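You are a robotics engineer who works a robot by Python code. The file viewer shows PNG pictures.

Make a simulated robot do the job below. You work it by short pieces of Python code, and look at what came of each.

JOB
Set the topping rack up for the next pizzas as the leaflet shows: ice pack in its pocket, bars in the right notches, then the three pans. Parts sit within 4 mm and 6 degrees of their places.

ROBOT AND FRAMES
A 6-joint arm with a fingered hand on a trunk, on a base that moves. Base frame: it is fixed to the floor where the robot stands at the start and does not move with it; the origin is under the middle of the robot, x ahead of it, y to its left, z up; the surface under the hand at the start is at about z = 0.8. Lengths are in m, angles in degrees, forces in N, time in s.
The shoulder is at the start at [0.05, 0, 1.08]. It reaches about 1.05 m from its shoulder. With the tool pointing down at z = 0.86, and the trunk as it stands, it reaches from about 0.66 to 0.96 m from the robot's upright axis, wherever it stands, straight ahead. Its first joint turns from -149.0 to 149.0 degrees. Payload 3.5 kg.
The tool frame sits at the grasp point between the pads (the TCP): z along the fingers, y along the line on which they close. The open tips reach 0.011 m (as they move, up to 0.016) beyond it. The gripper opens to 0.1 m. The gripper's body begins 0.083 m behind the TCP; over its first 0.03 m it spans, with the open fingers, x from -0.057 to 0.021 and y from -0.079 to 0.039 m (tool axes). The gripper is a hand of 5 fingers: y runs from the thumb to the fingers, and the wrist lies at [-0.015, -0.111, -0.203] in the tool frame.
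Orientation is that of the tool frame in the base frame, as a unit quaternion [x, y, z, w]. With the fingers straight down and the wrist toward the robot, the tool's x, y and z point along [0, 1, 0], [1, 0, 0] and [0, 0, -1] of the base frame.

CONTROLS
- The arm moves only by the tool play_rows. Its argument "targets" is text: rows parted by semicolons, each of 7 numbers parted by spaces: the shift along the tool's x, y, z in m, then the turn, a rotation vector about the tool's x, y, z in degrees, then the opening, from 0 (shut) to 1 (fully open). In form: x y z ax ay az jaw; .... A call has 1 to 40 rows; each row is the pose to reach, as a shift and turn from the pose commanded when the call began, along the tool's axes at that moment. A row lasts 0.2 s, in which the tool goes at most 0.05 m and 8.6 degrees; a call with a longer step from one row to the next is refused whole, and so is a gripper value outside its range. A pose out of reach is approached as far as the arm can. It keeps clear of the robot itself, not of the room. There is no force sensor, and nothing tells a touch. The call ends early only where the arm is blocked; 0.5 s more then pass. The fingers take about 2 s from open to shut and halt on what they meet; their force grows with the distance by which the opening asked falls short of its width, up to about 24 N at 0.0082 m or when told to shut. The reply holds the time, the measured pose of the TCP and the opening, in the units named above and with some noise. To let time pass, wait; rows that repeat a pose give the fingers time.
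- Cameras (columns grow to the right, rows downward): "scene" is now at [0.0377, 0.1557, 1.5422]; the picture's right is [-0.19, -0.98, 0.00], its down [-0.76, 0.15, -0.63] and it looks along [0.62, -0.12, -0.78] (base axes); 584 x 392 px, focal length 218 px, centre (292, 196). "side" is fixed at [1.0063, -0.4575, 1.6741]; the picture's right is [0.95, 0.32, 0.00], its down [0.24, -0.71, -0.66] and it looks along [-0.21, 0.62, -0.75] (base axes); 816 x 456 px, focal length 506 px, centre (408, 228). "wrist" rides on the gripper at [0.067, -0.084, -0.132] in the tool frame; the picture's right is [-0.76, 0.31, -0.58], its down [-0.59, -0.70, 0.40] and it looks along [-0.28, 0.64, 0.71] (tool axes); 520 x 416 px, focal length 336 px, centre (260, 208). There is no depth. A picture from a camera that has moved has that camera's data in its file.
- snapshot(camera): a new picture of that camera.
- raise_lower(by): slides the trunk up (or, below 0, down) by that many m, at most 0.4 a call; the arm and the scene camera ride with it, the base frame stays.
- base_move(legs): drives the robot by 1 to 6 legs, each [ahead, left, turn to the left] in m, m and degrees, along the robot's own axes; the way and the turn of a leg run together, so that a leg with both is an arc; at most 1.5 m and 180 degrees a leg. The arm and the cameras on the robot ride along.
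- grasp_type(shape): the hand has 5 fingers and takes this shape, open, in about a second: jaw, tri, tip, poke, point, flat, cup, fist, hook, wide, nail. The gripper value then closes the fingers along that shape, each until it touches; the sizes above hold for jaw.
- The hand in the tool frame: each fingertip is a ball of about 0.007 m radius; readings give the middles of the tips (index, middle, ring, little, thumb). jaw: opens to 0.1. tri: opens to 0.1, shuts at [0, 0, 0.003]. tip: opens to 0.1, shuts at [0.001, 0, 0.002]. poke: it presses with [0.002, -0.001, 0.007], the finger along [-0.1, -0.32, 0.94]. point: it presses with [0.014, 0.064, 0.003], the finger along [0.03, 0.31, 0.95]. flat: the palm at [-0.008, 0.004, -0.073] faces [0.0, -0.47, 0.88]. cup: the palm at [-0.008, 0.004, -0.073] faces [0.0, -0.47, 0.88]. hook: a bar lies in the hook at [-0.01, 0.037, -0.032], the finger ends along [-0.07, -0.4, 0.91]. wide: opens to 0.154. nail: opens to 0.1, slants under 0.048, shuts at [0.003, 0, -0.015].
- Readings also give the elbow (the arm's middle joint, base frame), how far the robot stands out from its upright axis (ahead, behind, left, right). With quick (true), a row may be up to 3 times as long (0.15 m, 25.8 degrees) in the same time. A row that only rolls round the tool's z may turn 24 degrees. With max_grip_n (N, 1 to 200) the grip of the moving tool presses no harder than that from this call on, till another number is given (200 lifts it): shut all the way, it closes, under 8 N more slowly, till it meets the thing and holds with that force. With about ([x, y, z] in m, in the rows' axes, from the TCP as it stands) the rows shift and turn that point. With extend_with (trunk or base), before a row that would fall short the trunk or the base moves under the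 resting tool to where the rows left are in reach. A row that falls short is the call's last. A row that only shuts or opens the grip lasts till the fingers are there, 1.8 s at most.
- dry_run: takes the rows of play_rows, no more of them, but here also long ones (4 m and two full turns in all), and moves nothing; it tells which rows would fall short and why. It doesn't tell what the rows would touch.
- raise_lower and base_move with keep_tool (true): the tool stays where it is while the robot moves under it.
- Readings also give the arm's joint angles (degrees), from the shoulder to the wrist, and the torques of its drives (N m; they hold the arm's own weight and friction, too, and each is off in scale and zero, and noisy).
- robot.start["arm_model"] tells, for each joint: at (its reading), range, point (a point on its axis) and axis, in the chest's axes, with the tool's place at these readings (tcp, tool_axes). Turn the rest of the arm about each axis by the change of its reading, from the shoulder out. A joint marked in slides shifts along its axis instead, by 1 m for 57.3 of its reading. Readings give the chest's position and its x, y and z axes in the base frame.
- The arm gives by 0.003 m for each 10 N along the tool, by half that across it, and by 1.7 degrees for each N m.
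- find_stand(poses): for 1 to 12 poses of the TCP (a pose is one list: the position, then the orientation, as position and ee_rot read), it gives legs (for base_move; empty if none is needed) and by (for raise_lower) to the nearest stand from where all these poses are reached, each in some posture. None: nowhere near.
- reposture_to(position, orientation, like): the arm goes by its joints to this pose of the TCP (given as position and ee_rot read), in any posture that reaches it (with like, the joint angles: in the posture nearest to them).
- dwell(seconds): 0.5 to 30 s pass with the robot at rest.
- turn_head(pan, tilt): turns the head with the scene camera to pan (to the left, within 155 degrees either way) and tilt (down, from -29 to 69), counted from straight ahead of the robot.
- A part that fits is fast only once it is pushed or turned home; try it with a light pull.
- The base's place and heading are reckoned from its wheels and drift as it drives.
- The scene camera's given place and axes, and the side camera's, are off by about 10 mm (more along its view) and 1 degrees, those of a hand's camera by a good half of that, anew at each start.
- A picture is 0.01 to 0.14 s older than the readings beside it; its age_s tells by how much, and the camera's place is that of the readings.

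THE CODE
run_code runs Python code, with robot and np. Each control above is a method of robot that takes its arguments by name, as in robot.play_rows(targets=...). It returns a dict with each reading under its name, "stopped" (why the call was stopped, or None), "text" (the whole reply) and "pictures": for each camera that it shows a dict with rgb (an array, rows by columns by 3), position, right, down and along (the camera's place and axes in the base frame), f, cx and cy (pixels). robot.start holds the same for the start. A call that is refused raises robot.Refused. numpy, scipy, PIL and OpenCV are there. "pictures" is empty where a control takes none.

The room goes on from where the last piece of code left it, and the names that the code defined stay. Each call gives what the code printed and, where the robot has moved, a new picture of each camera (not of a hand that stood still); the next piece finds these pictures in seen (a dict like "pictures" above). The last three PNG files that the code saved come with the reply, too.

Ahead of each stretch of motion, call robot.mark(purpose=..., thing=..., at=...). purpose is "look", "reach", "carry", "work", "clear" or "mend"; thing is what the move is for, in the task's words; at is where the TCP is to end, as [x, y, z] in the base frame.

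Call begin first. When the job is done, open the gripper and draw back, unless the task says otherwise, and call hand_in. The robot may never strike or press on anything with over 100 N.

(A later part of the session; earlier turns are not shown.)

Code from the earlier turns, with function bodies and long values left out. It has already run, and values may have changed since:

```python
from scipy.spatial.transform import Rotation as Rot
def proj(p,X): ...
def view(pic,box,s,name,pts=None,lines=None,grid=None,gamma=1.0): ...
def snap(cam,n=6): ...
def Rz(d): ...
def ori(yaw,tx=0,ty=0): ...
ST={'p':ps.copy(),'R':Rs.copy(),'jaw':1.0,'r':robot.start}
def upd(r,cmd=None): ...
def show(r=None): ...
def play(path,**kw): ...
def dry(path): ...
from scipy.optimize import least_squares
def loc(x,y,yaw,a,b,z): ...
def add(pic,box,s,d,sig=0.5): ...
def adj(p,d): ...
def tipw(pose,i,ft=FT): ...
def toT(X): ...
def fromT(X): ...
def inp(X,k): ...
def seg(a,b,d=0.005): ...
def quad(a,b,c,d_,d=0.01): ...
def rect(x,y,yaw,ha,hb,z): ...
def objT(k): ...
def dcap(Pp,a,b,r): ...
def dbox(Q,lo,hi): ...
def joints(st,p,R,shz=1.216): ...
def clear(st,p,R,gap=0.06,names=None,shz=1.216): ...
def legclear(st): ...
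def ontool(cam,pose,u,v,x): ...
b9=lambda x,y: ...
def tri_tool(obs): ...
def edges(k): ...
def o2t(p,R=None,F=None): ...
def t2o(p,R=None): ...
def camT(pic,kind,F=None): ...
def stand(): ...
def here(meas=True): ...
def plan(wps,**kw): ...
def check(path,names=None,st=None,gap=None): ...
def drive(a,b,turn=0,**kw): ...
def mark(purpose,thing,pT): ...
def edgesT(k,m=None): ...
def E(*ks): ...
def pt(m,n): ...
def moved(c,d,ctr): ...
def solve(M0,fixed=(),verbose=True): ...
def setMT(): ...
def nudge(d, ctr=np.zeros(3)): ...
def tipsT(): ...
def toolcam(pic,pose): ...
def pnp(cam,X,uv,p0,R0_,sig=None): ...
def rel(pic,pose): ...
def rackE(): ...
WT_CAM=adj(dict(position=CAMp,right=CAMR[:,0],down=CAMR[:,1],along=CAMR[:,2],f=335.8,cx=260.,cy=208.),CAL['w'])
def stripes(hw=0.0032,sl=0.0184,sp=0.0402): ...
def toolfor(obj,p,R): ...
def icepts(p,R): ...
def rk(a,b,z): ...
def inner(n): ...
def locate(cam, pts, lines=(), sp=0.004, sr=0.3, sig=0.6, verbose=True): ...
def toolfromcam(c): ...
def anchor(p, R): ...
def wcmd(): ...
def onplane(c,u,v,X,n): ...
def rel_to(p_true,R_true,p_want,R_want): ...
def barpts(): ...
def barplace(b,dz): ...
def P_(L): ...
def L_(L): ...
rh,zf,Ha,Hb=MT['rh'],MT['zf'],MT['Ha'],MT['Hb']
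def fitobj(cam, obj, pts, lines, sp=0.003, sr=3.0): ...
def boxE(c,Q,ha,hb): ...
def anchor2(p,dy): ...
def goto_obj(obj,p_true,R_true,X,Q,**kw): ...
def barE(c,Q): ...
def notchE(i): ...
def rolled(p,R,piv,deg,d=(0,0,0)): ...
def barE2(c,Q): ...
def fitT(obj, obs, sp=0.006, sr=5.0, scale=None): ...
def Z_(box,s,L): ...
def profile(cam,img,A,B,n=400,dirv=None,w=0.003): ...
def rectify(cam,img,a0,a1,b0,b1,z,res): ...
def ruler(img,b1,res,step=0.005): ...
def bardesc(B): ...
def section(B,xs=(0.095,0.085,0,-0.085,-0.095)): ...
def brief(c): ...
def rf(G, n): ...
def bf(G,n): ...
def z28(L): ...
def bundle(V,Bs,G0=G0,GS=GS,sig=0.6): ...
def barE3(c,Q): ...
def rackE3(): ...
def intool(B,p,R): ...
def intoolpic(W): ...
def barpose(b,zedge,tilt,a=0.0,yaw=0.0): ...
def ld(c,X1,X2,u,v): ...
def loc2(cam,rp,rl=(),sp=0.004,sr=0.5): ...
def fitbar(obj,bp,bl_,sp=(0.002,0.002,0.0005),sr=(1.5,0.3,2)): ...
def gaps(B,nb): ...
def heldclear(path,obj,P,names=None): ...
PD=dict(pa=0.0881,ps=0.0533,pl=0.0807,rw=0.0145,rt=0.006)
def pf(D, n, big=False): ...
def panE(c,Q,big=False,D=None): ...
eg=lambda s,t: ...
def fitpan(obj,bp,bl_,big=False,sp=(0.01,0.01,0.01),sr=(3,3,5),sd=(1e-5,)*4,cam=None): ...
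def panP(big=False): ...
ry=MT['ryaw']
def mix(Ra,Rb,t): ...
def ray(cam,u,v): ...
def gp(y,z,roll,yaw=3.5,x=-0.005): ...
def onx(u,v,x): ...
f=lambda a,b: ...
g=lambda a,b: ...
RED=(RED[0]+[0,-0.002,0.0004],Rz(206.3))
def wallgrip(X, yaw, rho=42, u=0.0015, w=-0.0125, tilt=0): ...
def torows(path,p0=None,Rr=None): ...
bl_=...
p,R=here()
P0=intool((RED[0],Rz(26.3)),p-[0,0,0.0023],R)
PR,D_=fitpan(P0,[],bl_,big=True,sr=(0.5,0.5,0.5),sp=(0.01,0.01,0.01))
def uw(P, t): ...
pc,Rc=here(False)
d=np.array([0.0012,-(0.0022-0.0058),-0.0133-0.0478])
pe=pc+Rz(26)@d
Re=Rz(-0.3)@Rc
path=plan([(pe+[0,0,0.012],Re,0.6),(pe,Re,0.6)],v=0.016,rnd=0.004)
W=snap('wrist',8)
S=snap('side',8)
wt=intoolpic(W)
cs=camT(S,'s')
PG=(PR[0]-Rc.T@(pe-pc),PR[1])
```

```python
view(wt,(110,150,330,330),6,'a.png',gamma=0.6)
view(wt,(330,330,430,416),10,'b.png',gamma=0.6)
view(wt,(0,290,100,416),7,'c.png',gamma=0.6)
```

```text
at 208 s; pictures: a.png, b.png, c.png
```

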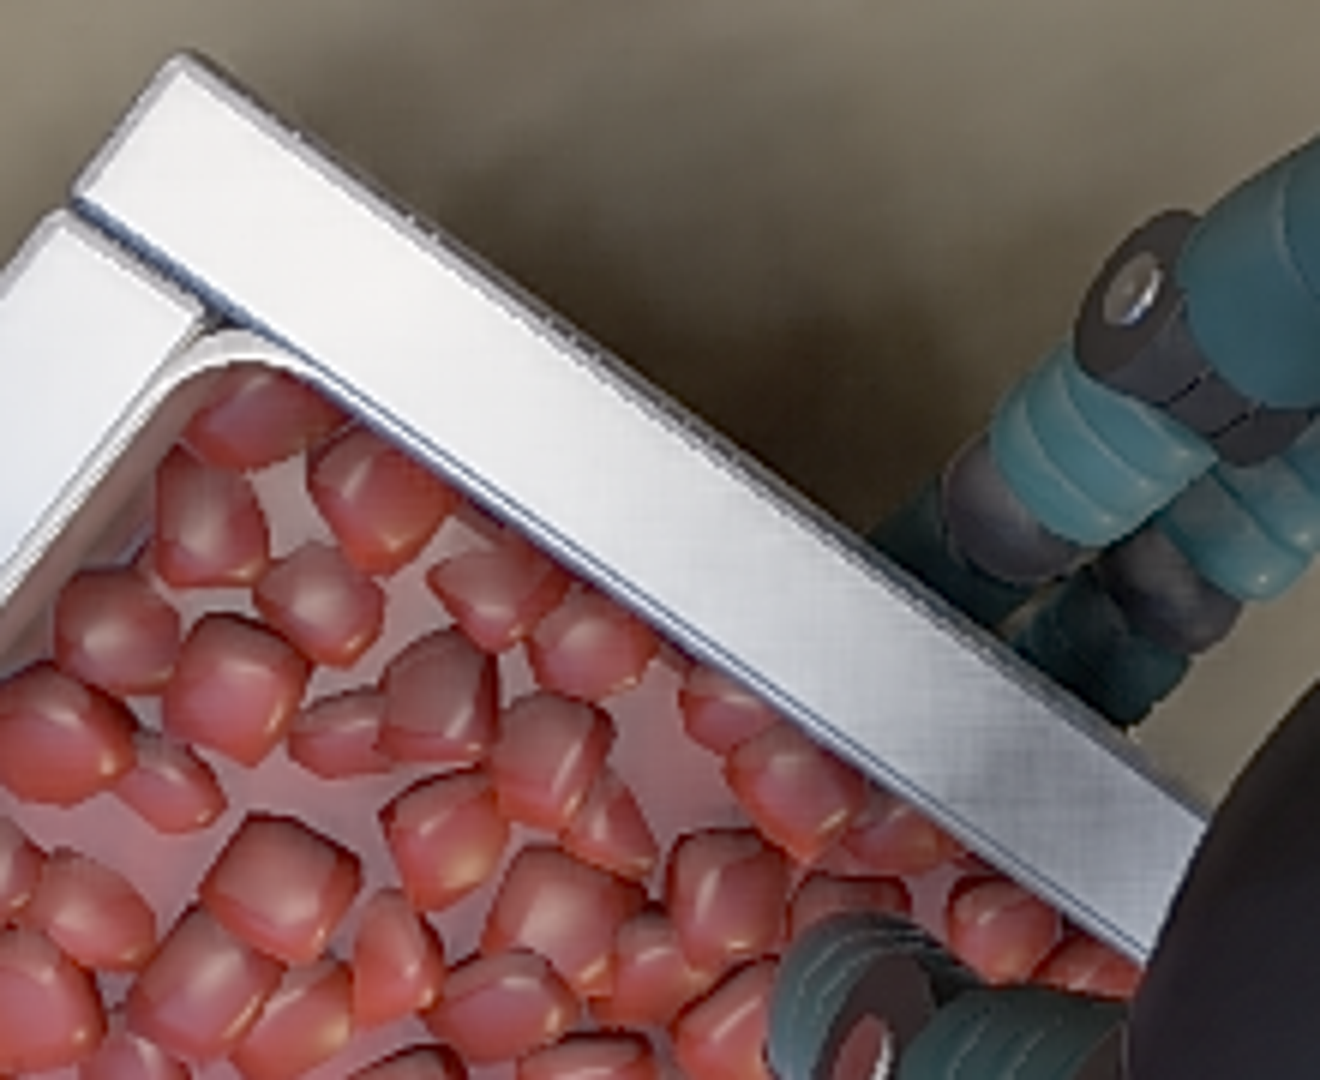

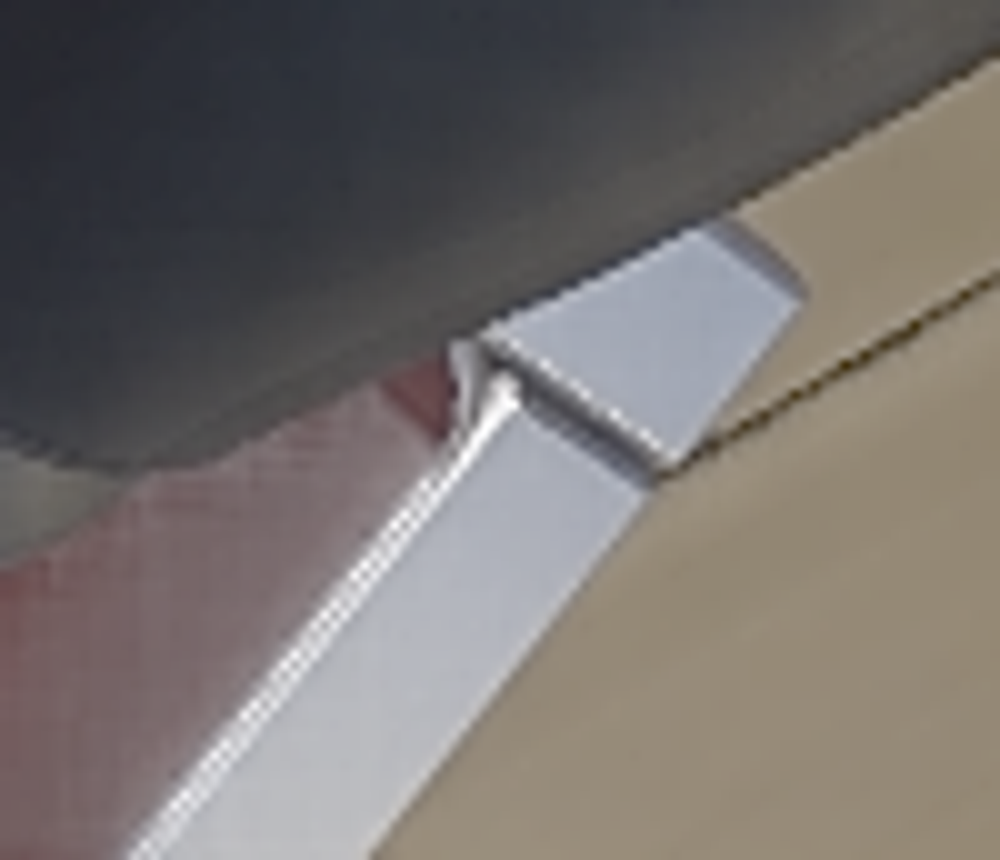

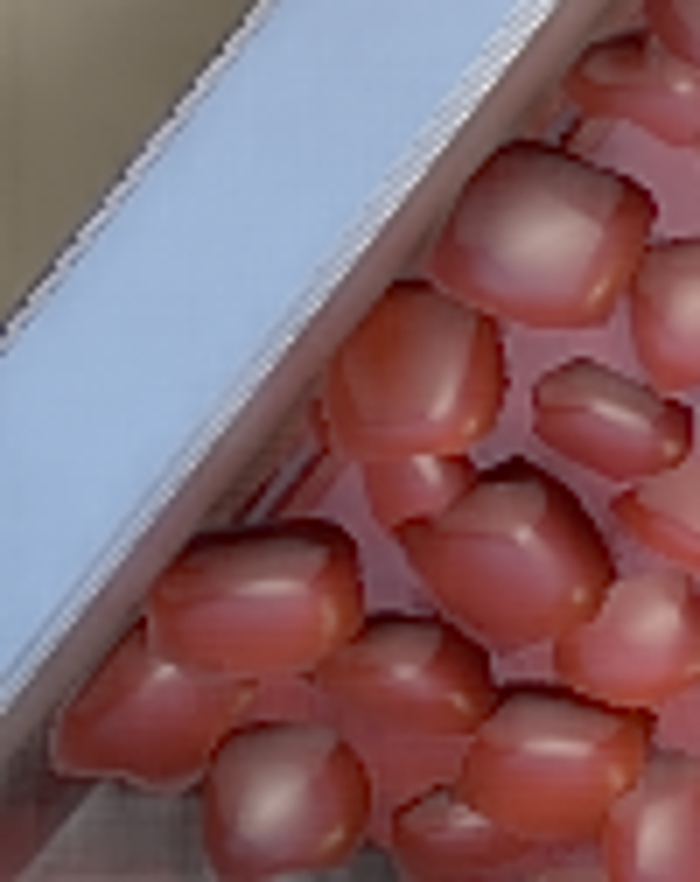

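```python
bl_=Z_((110,150),6,[(*eg('n','t'),170,55),(*eg('n','t'),2,272),(*eg('L','t'),205,57),(*eg('L','t'),700,430),(*eg('L','t'),1205,812)])+\
 Z_((330,330),10,[(*eg('L','t'),722,222),(*eg('L','t'),800,288),(*eg('f','t'),803,303),(*eg('f','t'),372,855)])+Z_((0,290),7,[(*eg('n','t'),258,0),(*eg('n','t'),2,330)])
PG1,D_=fitpan(PG,[],bl_,big=True,sr=(0.7,0.7,1),sp=(0.004,0.004,0.004))
print('tcp',uw(PG1,[0,0,0]),[uw(PG1,t) for t in ST['r']['fingertips']])
print('thumb IP',[uw(PG1,onx(712/2.8,916/2.8,x)/1000) for x in(0.009,0.011)],'idx PIP',uw(PG1,onx(838/2.8,558/2.8,0.017)/1000),'DIP',uw(PG1,onx(782/2.8,660/2.8,0.009)/1000))
p,R=here();print('pan world by measured',p+R@PG1[0],np.degrees(Rot.from_matrix(R@PG1[1]).as_euler('ZYX')))
```

```text
moved [-0.4  2.6 -1. ] [-0.05 -0.46  0.55] sd [0.2 0.7 0.9] [0.47 0.6  0.47] {'pa': np.float64(88.1), 'ps': 53.2, 'pl': np.float64(80.5), 'rw': np.float64(13.5), 'rt': np.float64(6.7)} [-0.5 -0.3 -0.6 -0.1  0.7 -0.2  0.4 -0.2  0.2  0.3  0.5]
tcp [  0.9  -0.1 -12.3] [array([ 10.6,  11.6, -26.4]), array([ -8.2,  11.7, -26.3]), array([-24. ,  14.9,  28.9]), array([-33.3,  20.5,  34.3]), array([  0.4, -16.2,  -1.8])]
thumb IP [array([  9.3, -13. ,  20.6]), array([ 11.2, -11.8,  24.5])] idx PIP [18.2 43.2 -9.2] DIP [ 10.2  22.3 -21. ]
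pan world by measured [ 0.1781 -0.3285  0.8644] [25.8449  0.7107  0.1515]
at 208 s; pictures: none, as the robot has not moved
```

```python
pc,Rc=here(False)
pe=pc+Rz(26)@np.array([-0.0005,-0.002,-0.0007])
mark('reach','red pan',pe)
r=play([(*t2o(pe,Rc),0.12),(*t2o(pe,Rc),0.0)],max_grip_n=200);show()
W=snap('wrist',8);S=snap('side',8);wt=intoolpic(W);cs=camT(S,'s');cw=camT(W,'w')
view(wt,(0,0,520,416),2.8,'w.png',lines=panE(*PG1,True),gamma=0.6)
view(cs,(450,250,600,400),8,'s2.png',gamma=0.7,lines=panE(*RED,True)[:1])
print([uw(PG1,t) for t in ST['r']['fingertips']])
```

```text
err mm [-1.3  1.   0.5] deg [ 0.05 -0.25  0.26]
  stopped None
  time 209.3
  position [1.06, 0.0308, 0.8508]
  ee_rot [0.889, 0.285, -0.107, -0.341]
  finger_gap 0.0045
  fingertips [[0.0085, 0.0074, 0.0012], [-0.0084, 0.0064, 0.0023], [-0.0232, -0.017, -0.0421], [-0.0327, -0.016, -0.0495], [0.0, -0.0115, 0.0012]]
  joint angles [12.1, 79.8, 0.0, 18.0, 3.5, -83.2, 42.4]
  joint torques [0.47, 20.94, 0.42, -5.18, 0.03, -0.13, 0.08]
  trunk travel left (down, up) [-0.712, -0.002]
  robot x, y, heading [0.2601, 0.1319, 0.6]
  chest position [0.2632, 0.1357, 1.2177]
[array([  9.5,   4.6, -18. ]), array([ -7.4,   3.2, -18.4]), array([-22.9,  15.5,  30. ]), array([-32.4,  21.2,  34.7]), array([ 0.7, -9.4, -5.6])]
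at 209 s; pictures: scene, wrist, side, w.png, s2.png
```

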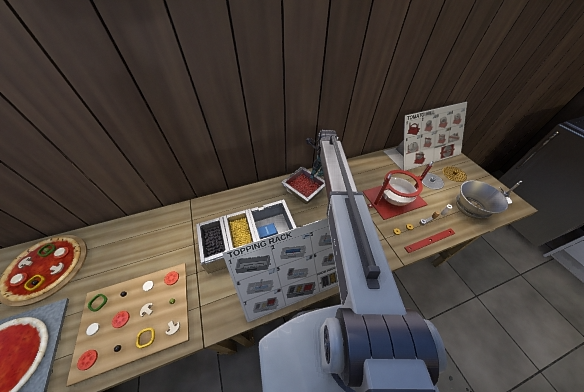

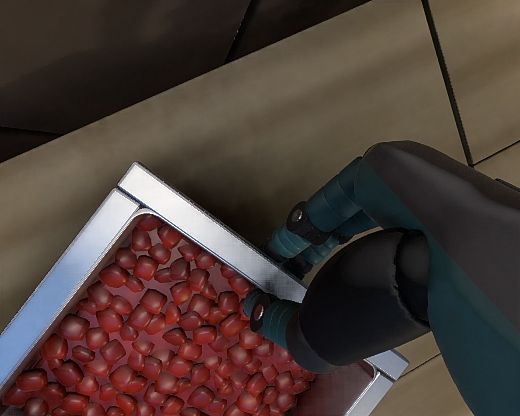

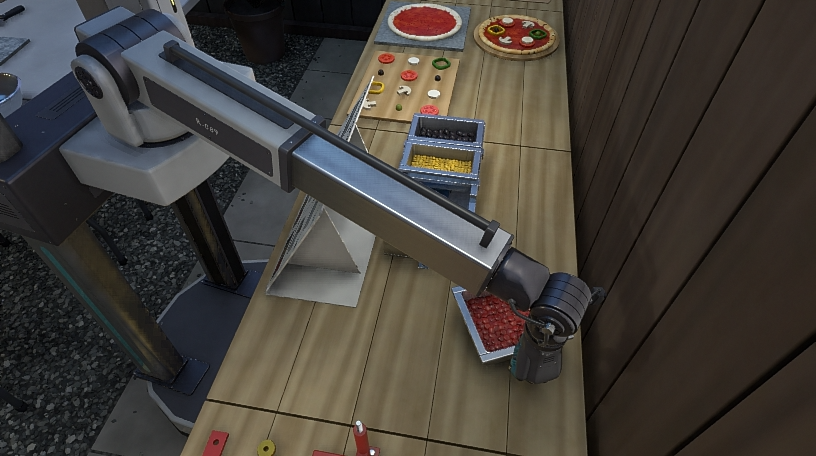

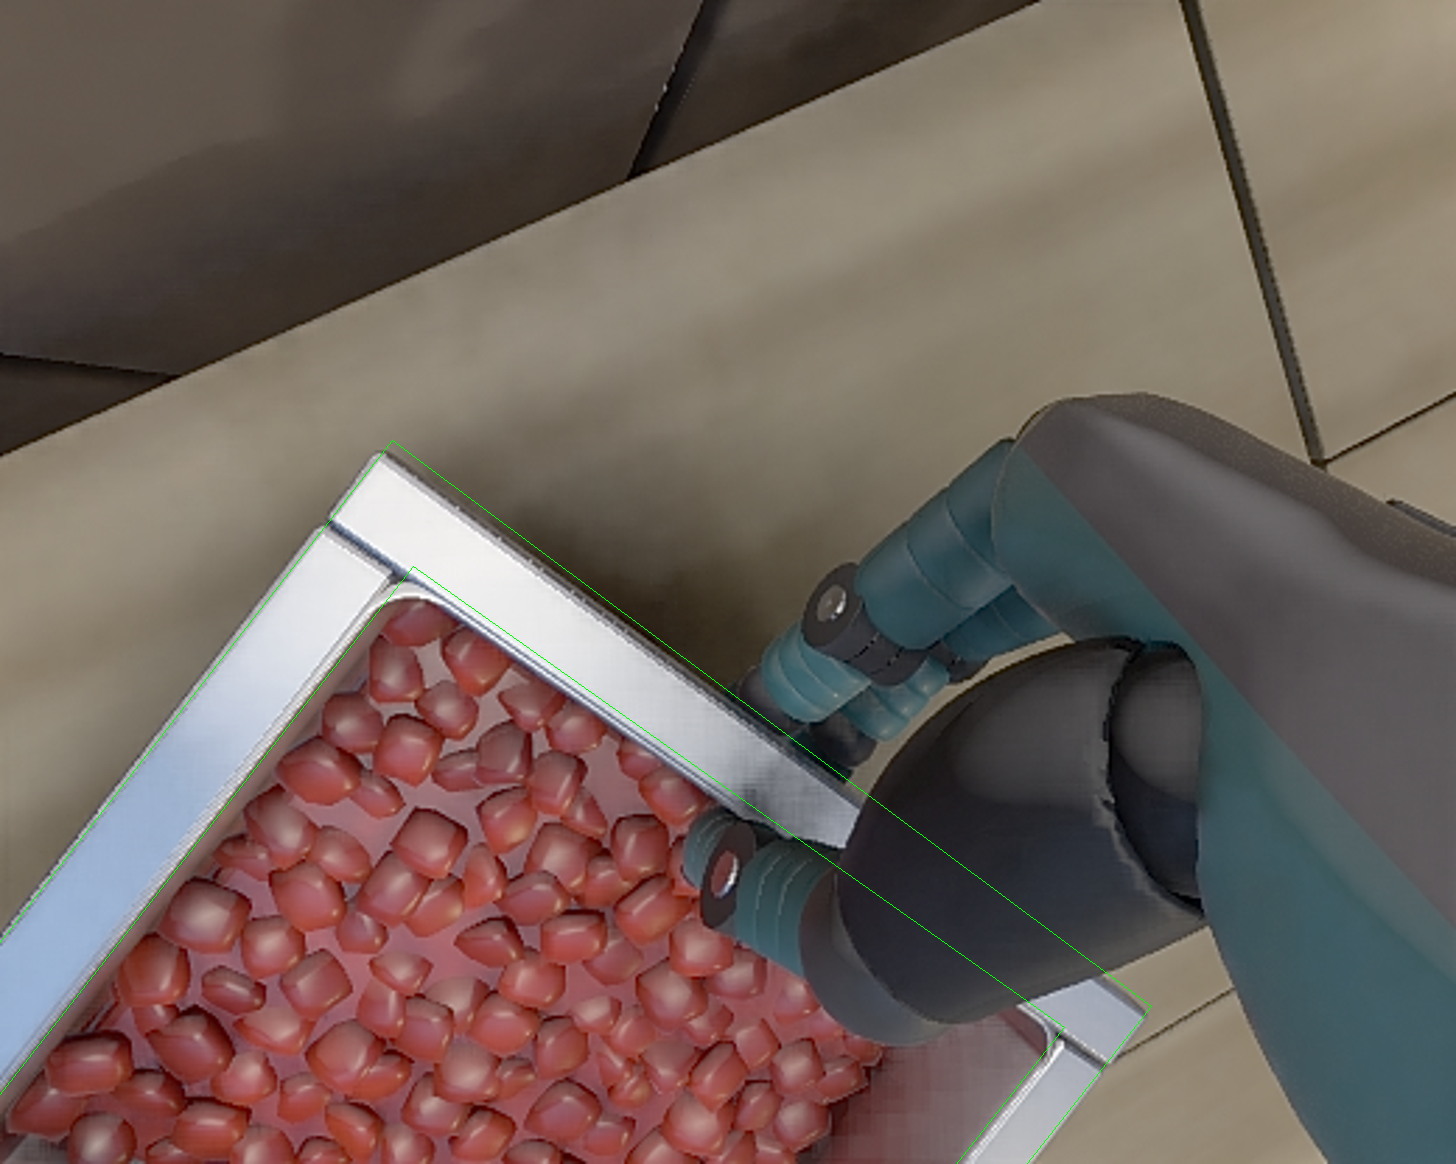

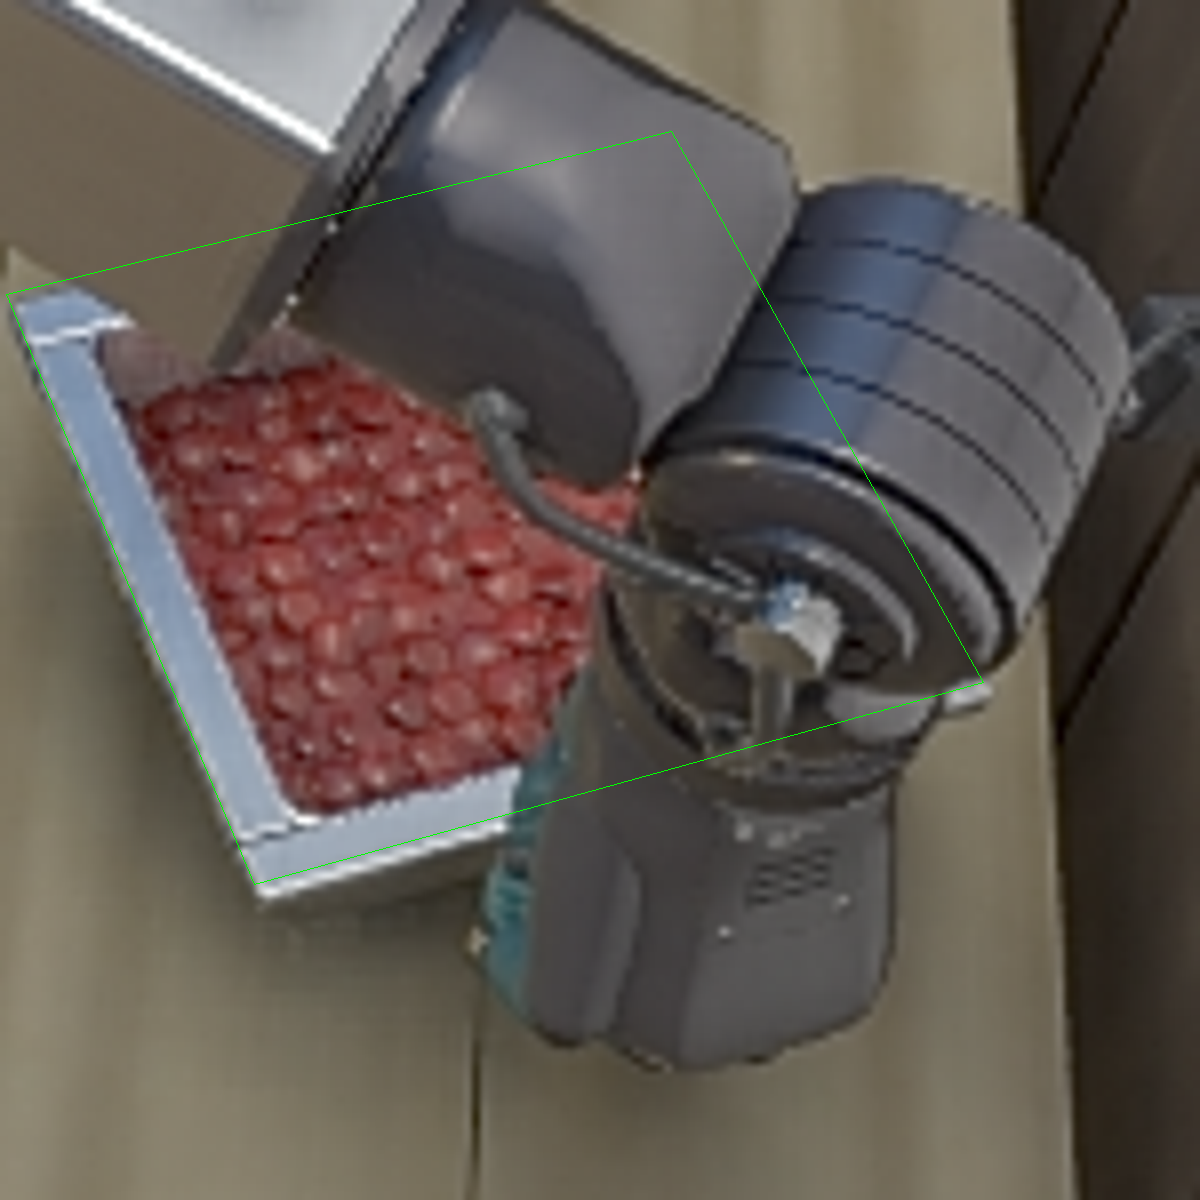

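```python
pc,Rc=here(False)
mark('carry','red pan',[0,-0.177,0.905])
r=play(plan([(pc+[0,0,0.026],Rc,0.0)],v=0.009));show()
W=snap('wrist',8);S=snap('side',8);wt=intoolpic(W);cs=camT(S,'s');cw=camT(W,'w')
view(wt,(0,0,520,416),2.8,'w.png',lines=panE(*PG1,True),gamma=0.6)
view(cs,(440,250,590,400),8,'s2.png',gamma=0.7)
```

```text
err mm [-2.1  0.6  1.1] deg [-0.22 -0.01 -0.27]
  stopped None
  time 210.8
  position [1.0592, 0.0304, 0.8774]
  ee_rot [0.891, 0.28, -0.108, -0.34]
  finger_gap 0.0036
  fingertips [[0.0085, 0.0074, 0.0012], [-0.0112, 0.0055, 0.003], [-0.023, -0.0197, -0.0535], [-0.0319, -0.0177, -0.0619], [0.0, -0.0115, 0.0012]]
  joint angles [12.1, 81.7, 0.0, 17.7, 3.3, -85.3, 43.1]
  joint torques [0.73, 24.01, 0.44, -3.93, 0.56, -0.28, -0.02]
  trunk travel left (down, up) [-0.712, -0.002]
  robot x, y, heading [0.2601, 0.1319, 0.6]
  chest position [0.2635, 0.1357, 1.2177]
at 211 s; pictures: scene, wrist, side, w.png, s2.png
```

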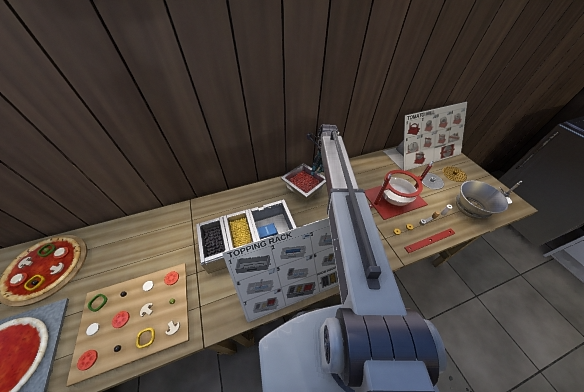

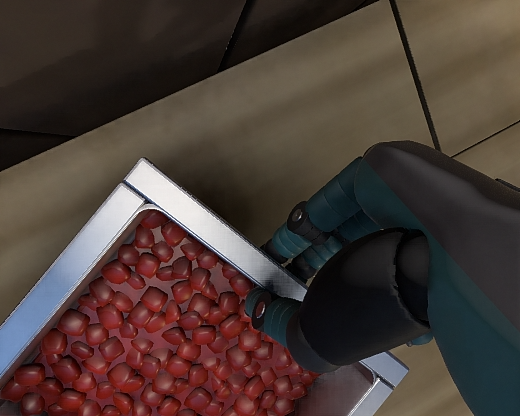

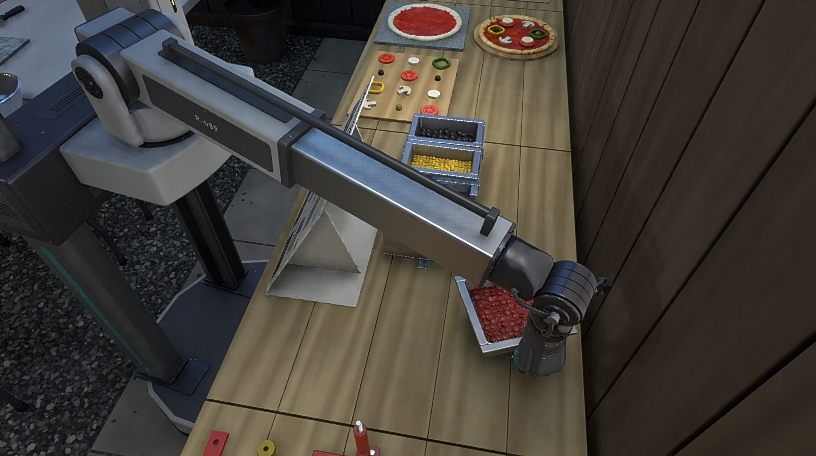

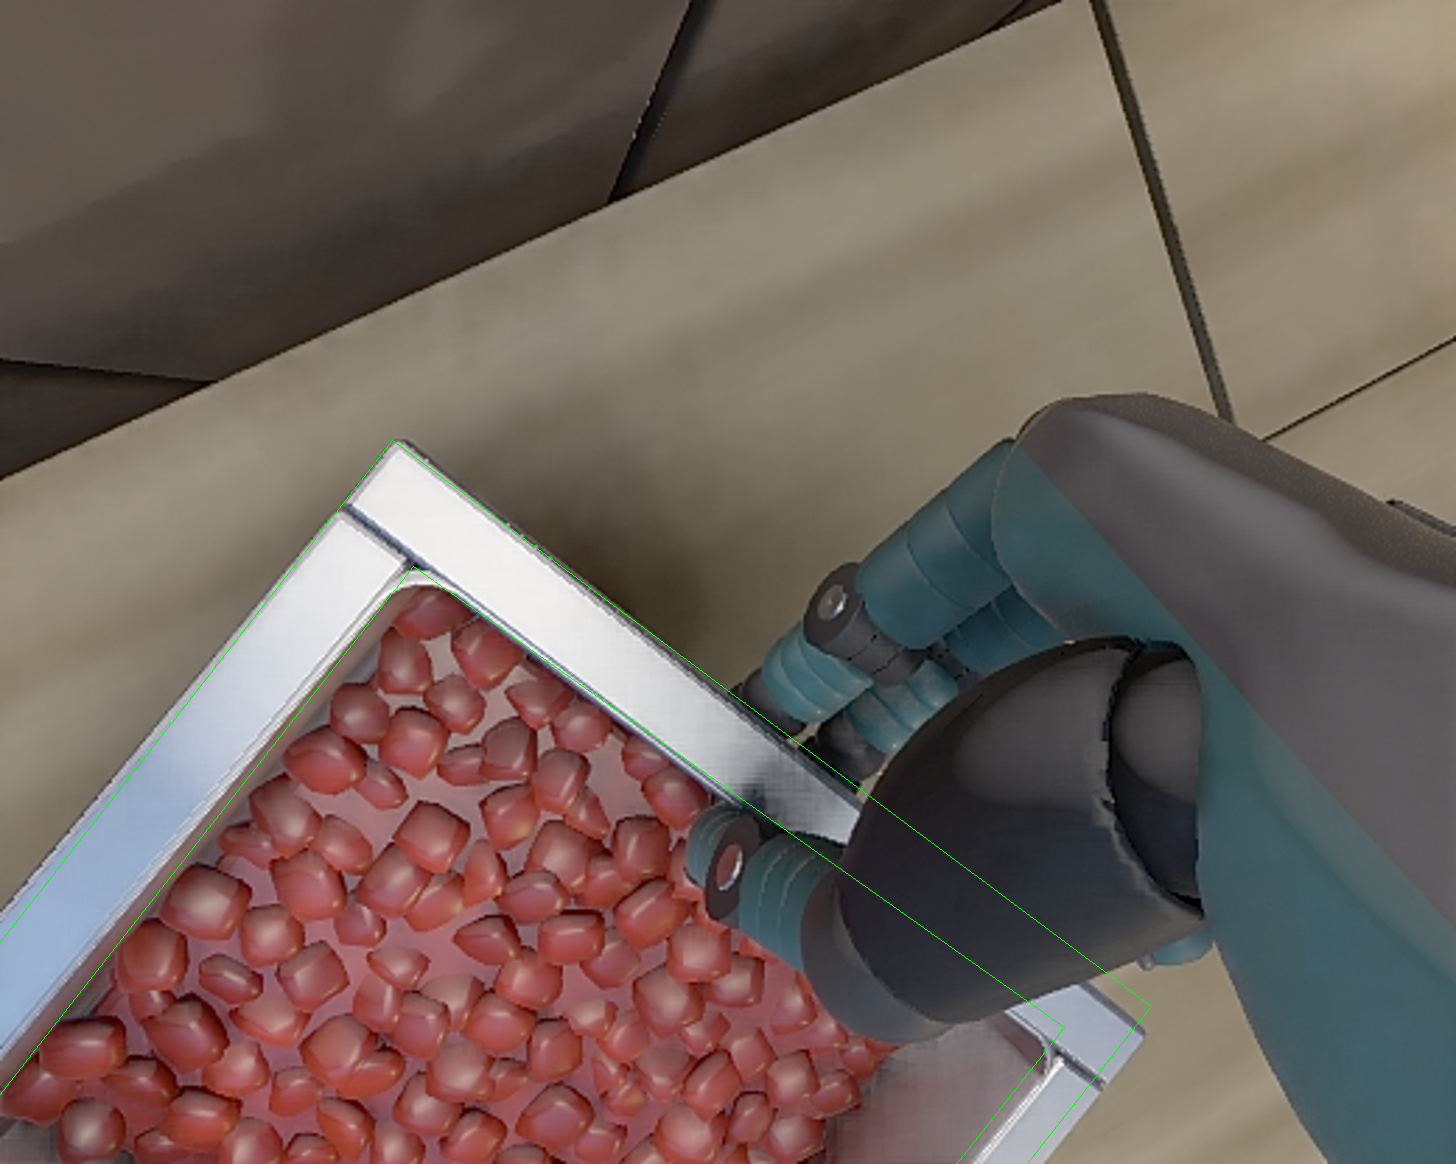

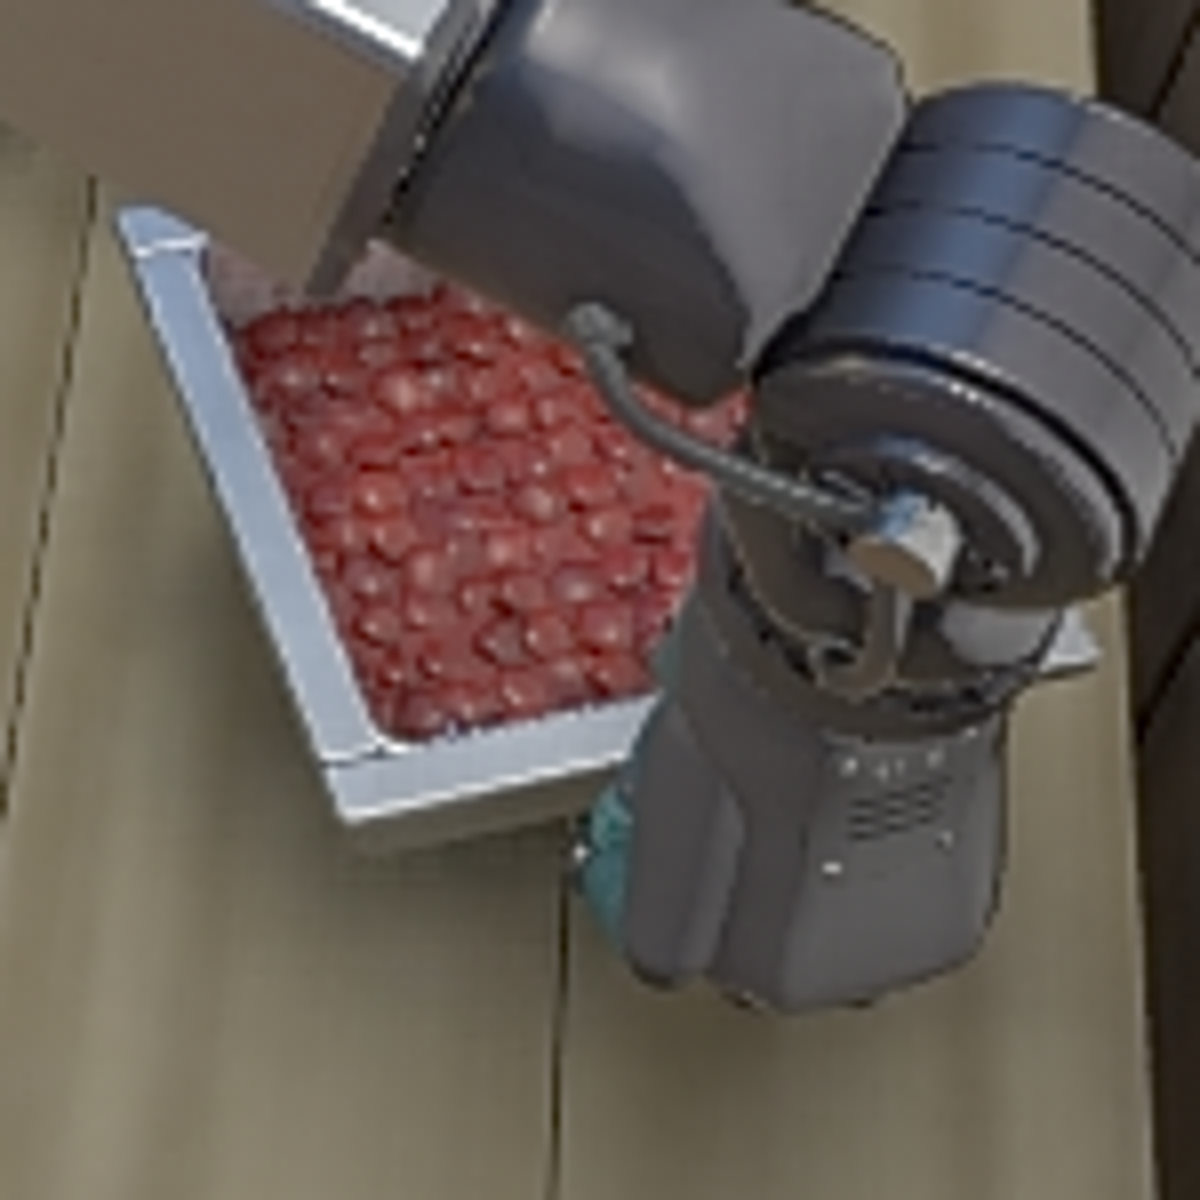

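```python
view(wt,(110,150,330,330),6,'a.png',gamma=0.6)
view(wt,(330,330,430,416),10,'b.png',gamma=0.6)
view(wt,(0,290,100,416),7,'c.png',gamma=0.6)
```

```text
at 211 s; pictures: a.png, b.png, c.png
```

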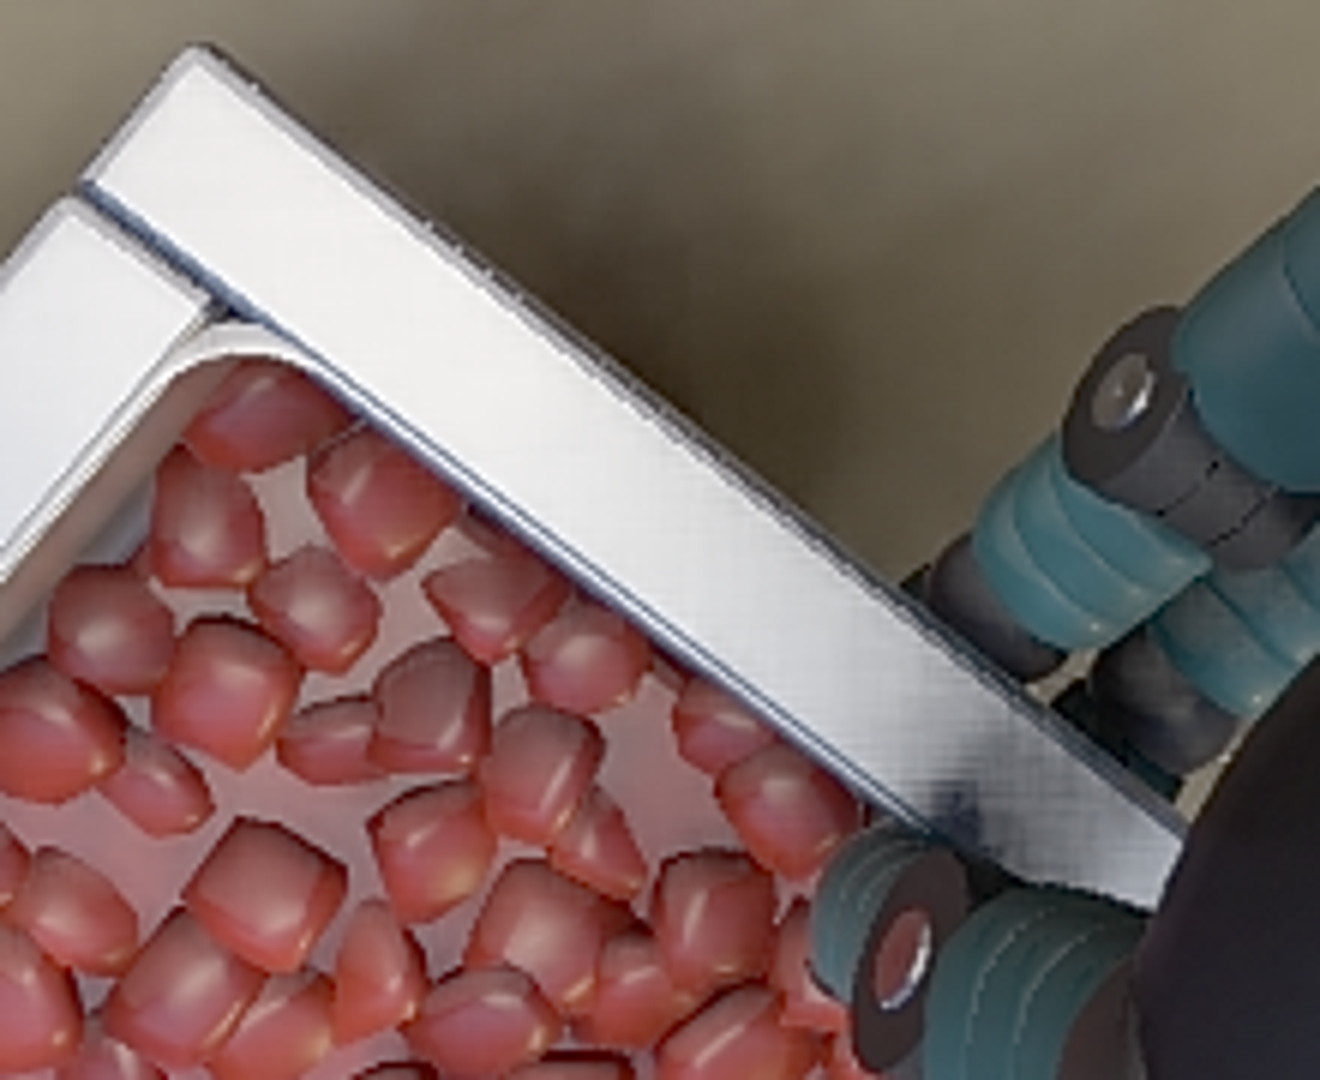

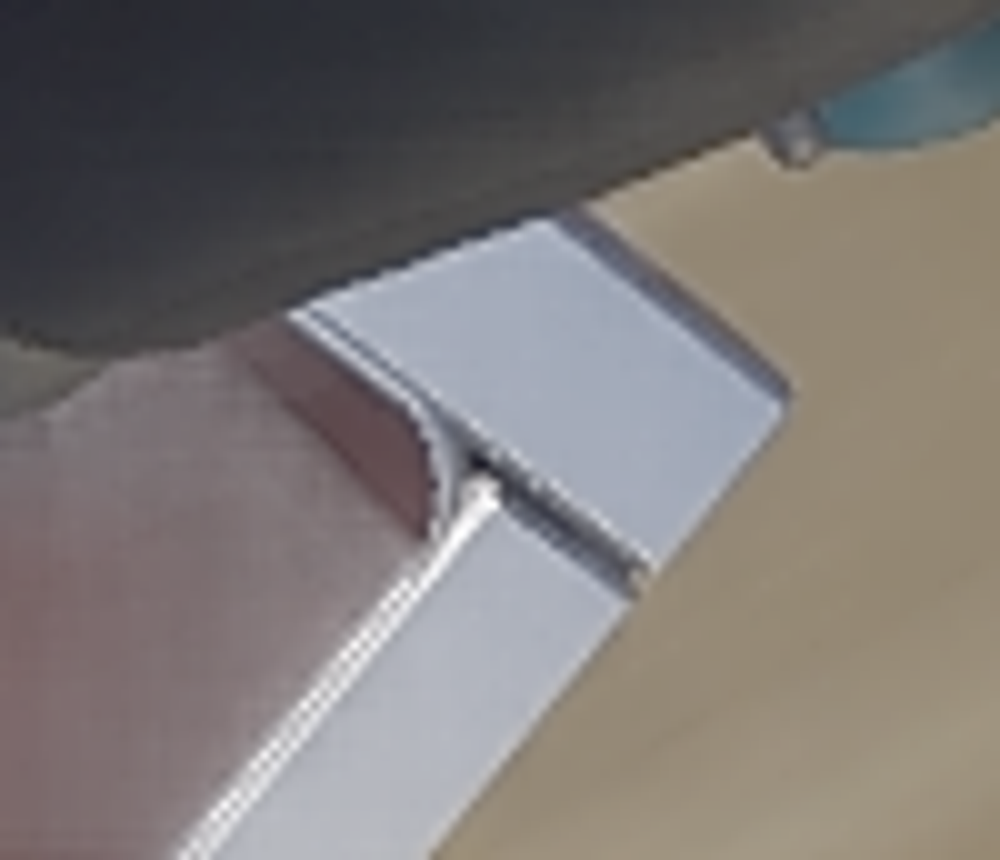

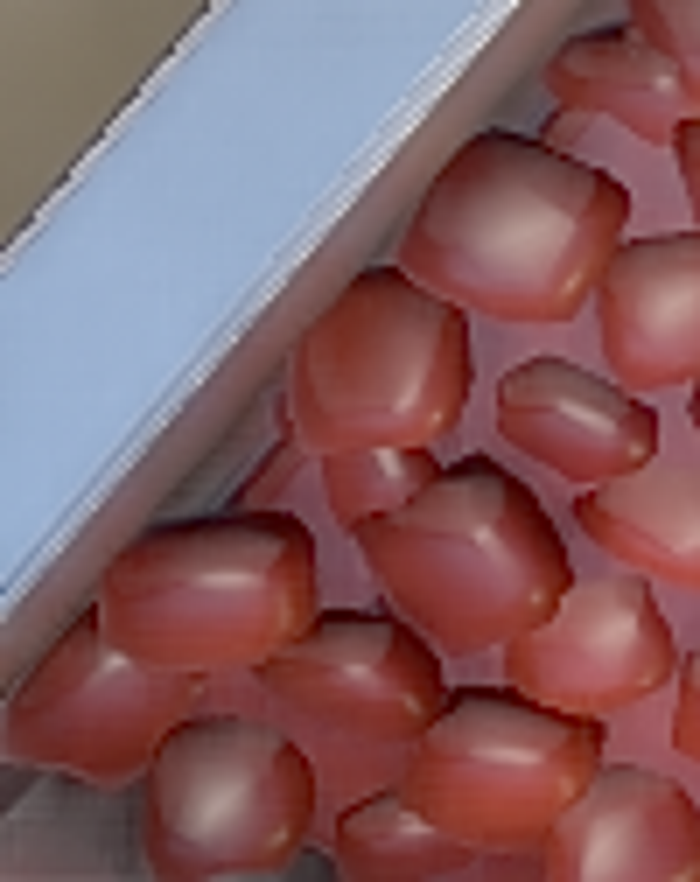

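```python
def fitpan2(obj,bl_,sidepts,cs,p,R,sp=(0.004,)*3,sr=(3,3,3),so=0.0015,ss=0.35):
    q,Q=obj
    def mk(x): return q+x[:3],Rot.from_rotvec(x[3:6]).as_matrix()@Q
    def res(x):
        a,A=mk(x);Wd=lambda n:a+A@pf(PD,n,True)
        return np.concatenate([np.ravel(ld(WT_CAM,Wd(m),Wd(n),u,w))/0.5 for m,n,u,w in bl_]+[(proj(cs,p+x[6:]+R@Wd(n))-[u,w])/ss for n,u,w in sidepts])
    pri=np.r_[sp,np.radians(sr),[so]*3]
    s=least_squares(lambda x:np.r_[res(x),x/pri],np.zeros(9),x_scale=pri,loss='soft_l1',f_scale=2);e=np.sqrt(np.diag(np.linalg.inv(s.jac.T@s.jac)))
    print('moved',np.round(s.x[:3]*1000,1),np.round(np.degrees(s.x[3:6]),2),'off',np.round(s.x[6:]*1000,1),'sd',np.round(e[:3]*1000,1),np.round(np.degrees(e[3:6]),2),np.round(res(s.x),1))
    o=mk(s.x);print('world',p+s.x[6:]+R@o[0],np.degrees(Rot.from_matrix(R@o[1]).as_euler('ZYX')));return o
bl_=Z_((110,150),6,[(*eg('n','t'),182,48),(*eg('n','t'),2,258),(*eg('L','t'),217,50),(*eg('L','t'),700,440),(*eg('L','t'),1185,832)])+\
 Z_((330,330),10,[(*eg('L','t'),572,213),(*eg('L','t'),785,392),(*eg('f','t'),788,410),(*eg('f','t'),432,855)])+Z_((0,290),7,[(*eg('n','t'),212,0),(*eg('n','t'),2,250)])
p,R=here()
PH=fitpan2(PG1,bl_,Z_((440,250),8,[('fRt',116,210),('fLt',346,826),('nLt',1098,657)]),cs,p+[0.001,-0.003,-0.0023],R)
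PHw,_=fitpan(PG1,[],bl_,big=True,sr=(3,3,3),sp=(0.004,)*3);print(np.degrees(Rot.from_matrix(R@PHw[1]).as_euler('ZYX')))
print('tcp',uw(PH,[0,0,0]),[uw(PH,t) for t in ST['r']['fingertips']])
```

```text
moved [ 2.3 -3.4 -1.1] [0.7  0.67 1.8 ] off [ 1.1 -1.3 -0.3] sd [0.2 0.7 0.9] [0.49 0.49 0.37] [-0.5 -1.4 -1.9 -0.4  1.2  0.1  1.6 -0.4  0.5  0.8  0.8  1.   0.4 -1.9 -2.3  0.4  1. ]
world [ 0.1821 -0.3323  0.8902] [23.5498  1.7822  0.7479]
moved [ 3.1 -1.   2. ] [ 0.61 -1.73  3.77] sd [0.5 1.1 1.5] [0.75 1.41 1.11] {'pa': np.float64(88.1), 'ps': 53.2, 'pl': np.float64(80.5), 'rw': np.float64(13.5), 'rt': np.float64(6.7)} [ 0.  -0.5 -0.4  0.   0.5 -0.4  0.3 -0.2  0.2  0.3  0.2]
[23.6828  4.8802  0.5855]
tcp [  1.    1.9 -14.6] [array([  9.9,   6.4, -20.1]), array([ -9.9,   4.5, -20.8]), array([-22.7,  23.1,  38.1]), array([-31.5,  30.4,  42.8]), array([ 0.5, -7.5, -7.9])]
at 211 s; pictures: none, as the robot has not moved
```

```python
Qs=Rz(ry)
Xs=rk(0,-0.1085,rh+0.0085)
ph,Rh=toolfor(PH,Xs+[0,0,0.069],Qs);ph=ph-[0.001,-0.001,-0.001];print(ph,np.degrees(Rot.from_matrix(ori(-90,42).T@Rh).as_rotvec()))
pc,Rc=here(False)
wps=[([pc[0]-0.012,pc[1]+0.004,0.965],mix(Rc,Rh,0.15),0),([0.10,-0.275,0.975],mix(Rc,Rh,0.7),0),(ph+[0.008,-0.006,0.014],Rh,0),(ph,Rh,0)]
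path=plan(wps,v=0.024,w=5,rnd=0.03)
check(path,names=['leaf','mill','wall','rack','corn'],gap=0.01);heldclear(path,PH,panP(True),names=['leaf','wall','rack','corn'])
print(robot.dry_run(targets=torows(path))['text'][:60])
for p,R,j in path: print(np.round(o2t(p),3),end=' ')
```

```text
[-0.0005 -0.1761  0.9572] [-0.975  -0.1816 -2.6718]
rows 18 L 0.499 0.789 j6 85 91 j7 44 81 {'leaf': (54, 'boom', 0), 'wall': (20, 'cam', 0), 'rack': (44, 'fing', 17)}
held {'wall': (35, 0), 'rack': (15, 17), 'corn': (19, 17)}
every row is in reach
fingertips at the last pose, as now be
[ 0.208 -0.391  0.889] [ 0.205 -0.39   0.912] [ 0.202 -0.389  0.935] [ 0.196 -0.384  0.953] [ 0.186 -0.374  0.964] [ 0.172 -0.358  0.968] [ 0.157 -0.34   0.969] [ 0.142 -0.323  0.971] [ 0.126 -0.305  0.972] [ 0.111 -0.288  0.974] [ 0.095 -0.271  0.974] [ 0.079 -0.254  0.974] [ 0.063 -0.237  0.973] [ 0.046 -0.221  0.973] [ 0.03  -0.204  0.972] [ 0.014 -0.189  0.969] [ 0.003 -0.179  0.964] [-0.001 -0.176  0.957]
at 211 s; pictures: scene, wrist, side
```

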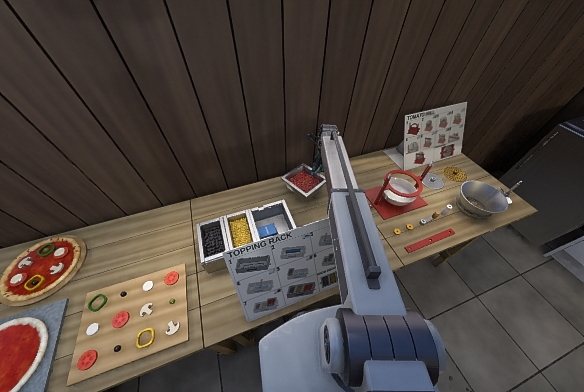

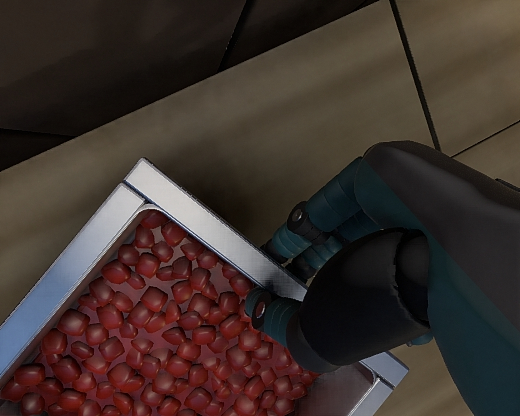

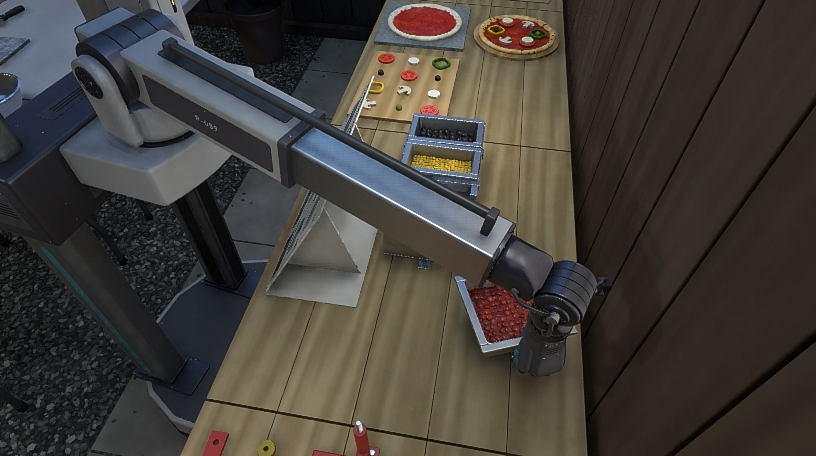

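```python
ph=ph+[0,0,0.004]
wps=[([pc[0]-0.012,pc[1]+0.004,0.968],mix(Rc,Rh,0.15),0),([0.10,-0.275,0.98],mix(Rc,Rh,0.7),0),(ph+[0.008,-0.006,0.014],Rh,0),(ph,Rh,0)]
path=plan(wps,v=0.022,w=5,rnd=0.03)
mark('carry','red pan',ph-[0,0,0.053])
r=play(path);show()
W=snap('wrist',8);S=snap('side',8);wt=intoolpic(W);cs=camT(S,'s');cw=camT(W,'w')
view(wt,(0,0,520,416),2.8,'w.png',lines=panE(*PH,True),gamma=0.7)
p,R=here()
view(cs,(365,130,505,275),8,'s2.png',gamma=0.7,lines=panE(p+R@PH[0]+[0.002,-0.002,-0.0023],R@PH[1],True)[:1])
```

```text
err mm [-2.2  1.3  0.8] deg [0.25 0.15 0.24]
  stopped None
  time 215.3
  position [0.8168, 0.2102, 0.962]
  ee_rot [0.931, 0.099, -0.023, -0.352]
  finger_gap 0.0013
  fingertips [[0.0093, 0.0053, 0.0023], [-0.0098, 0.0061, 0.0023], [-0.0231, -0.019, -0.055], [-0.0319, -0.0177, -0.0619], [-0.0034, -0.0103, 0.0017]]
  joint angles [-1.8, 86.6, 0.0, 0.9, 4.5, -85.8, 80.4]
  joint torques [0.52, 15.62, 0.38, -1.76, 0.65, 0.02, 0.01]
  trunk travel left (down, up) [-0.712, -0.002]
  robot x, y, heading [0.2601, 0.1319, 0.6]
  chest position [0.2627, 0.1363, 1.2177]
at 215 s; pictures: scene, wrist, side, w.png, s2.png
```

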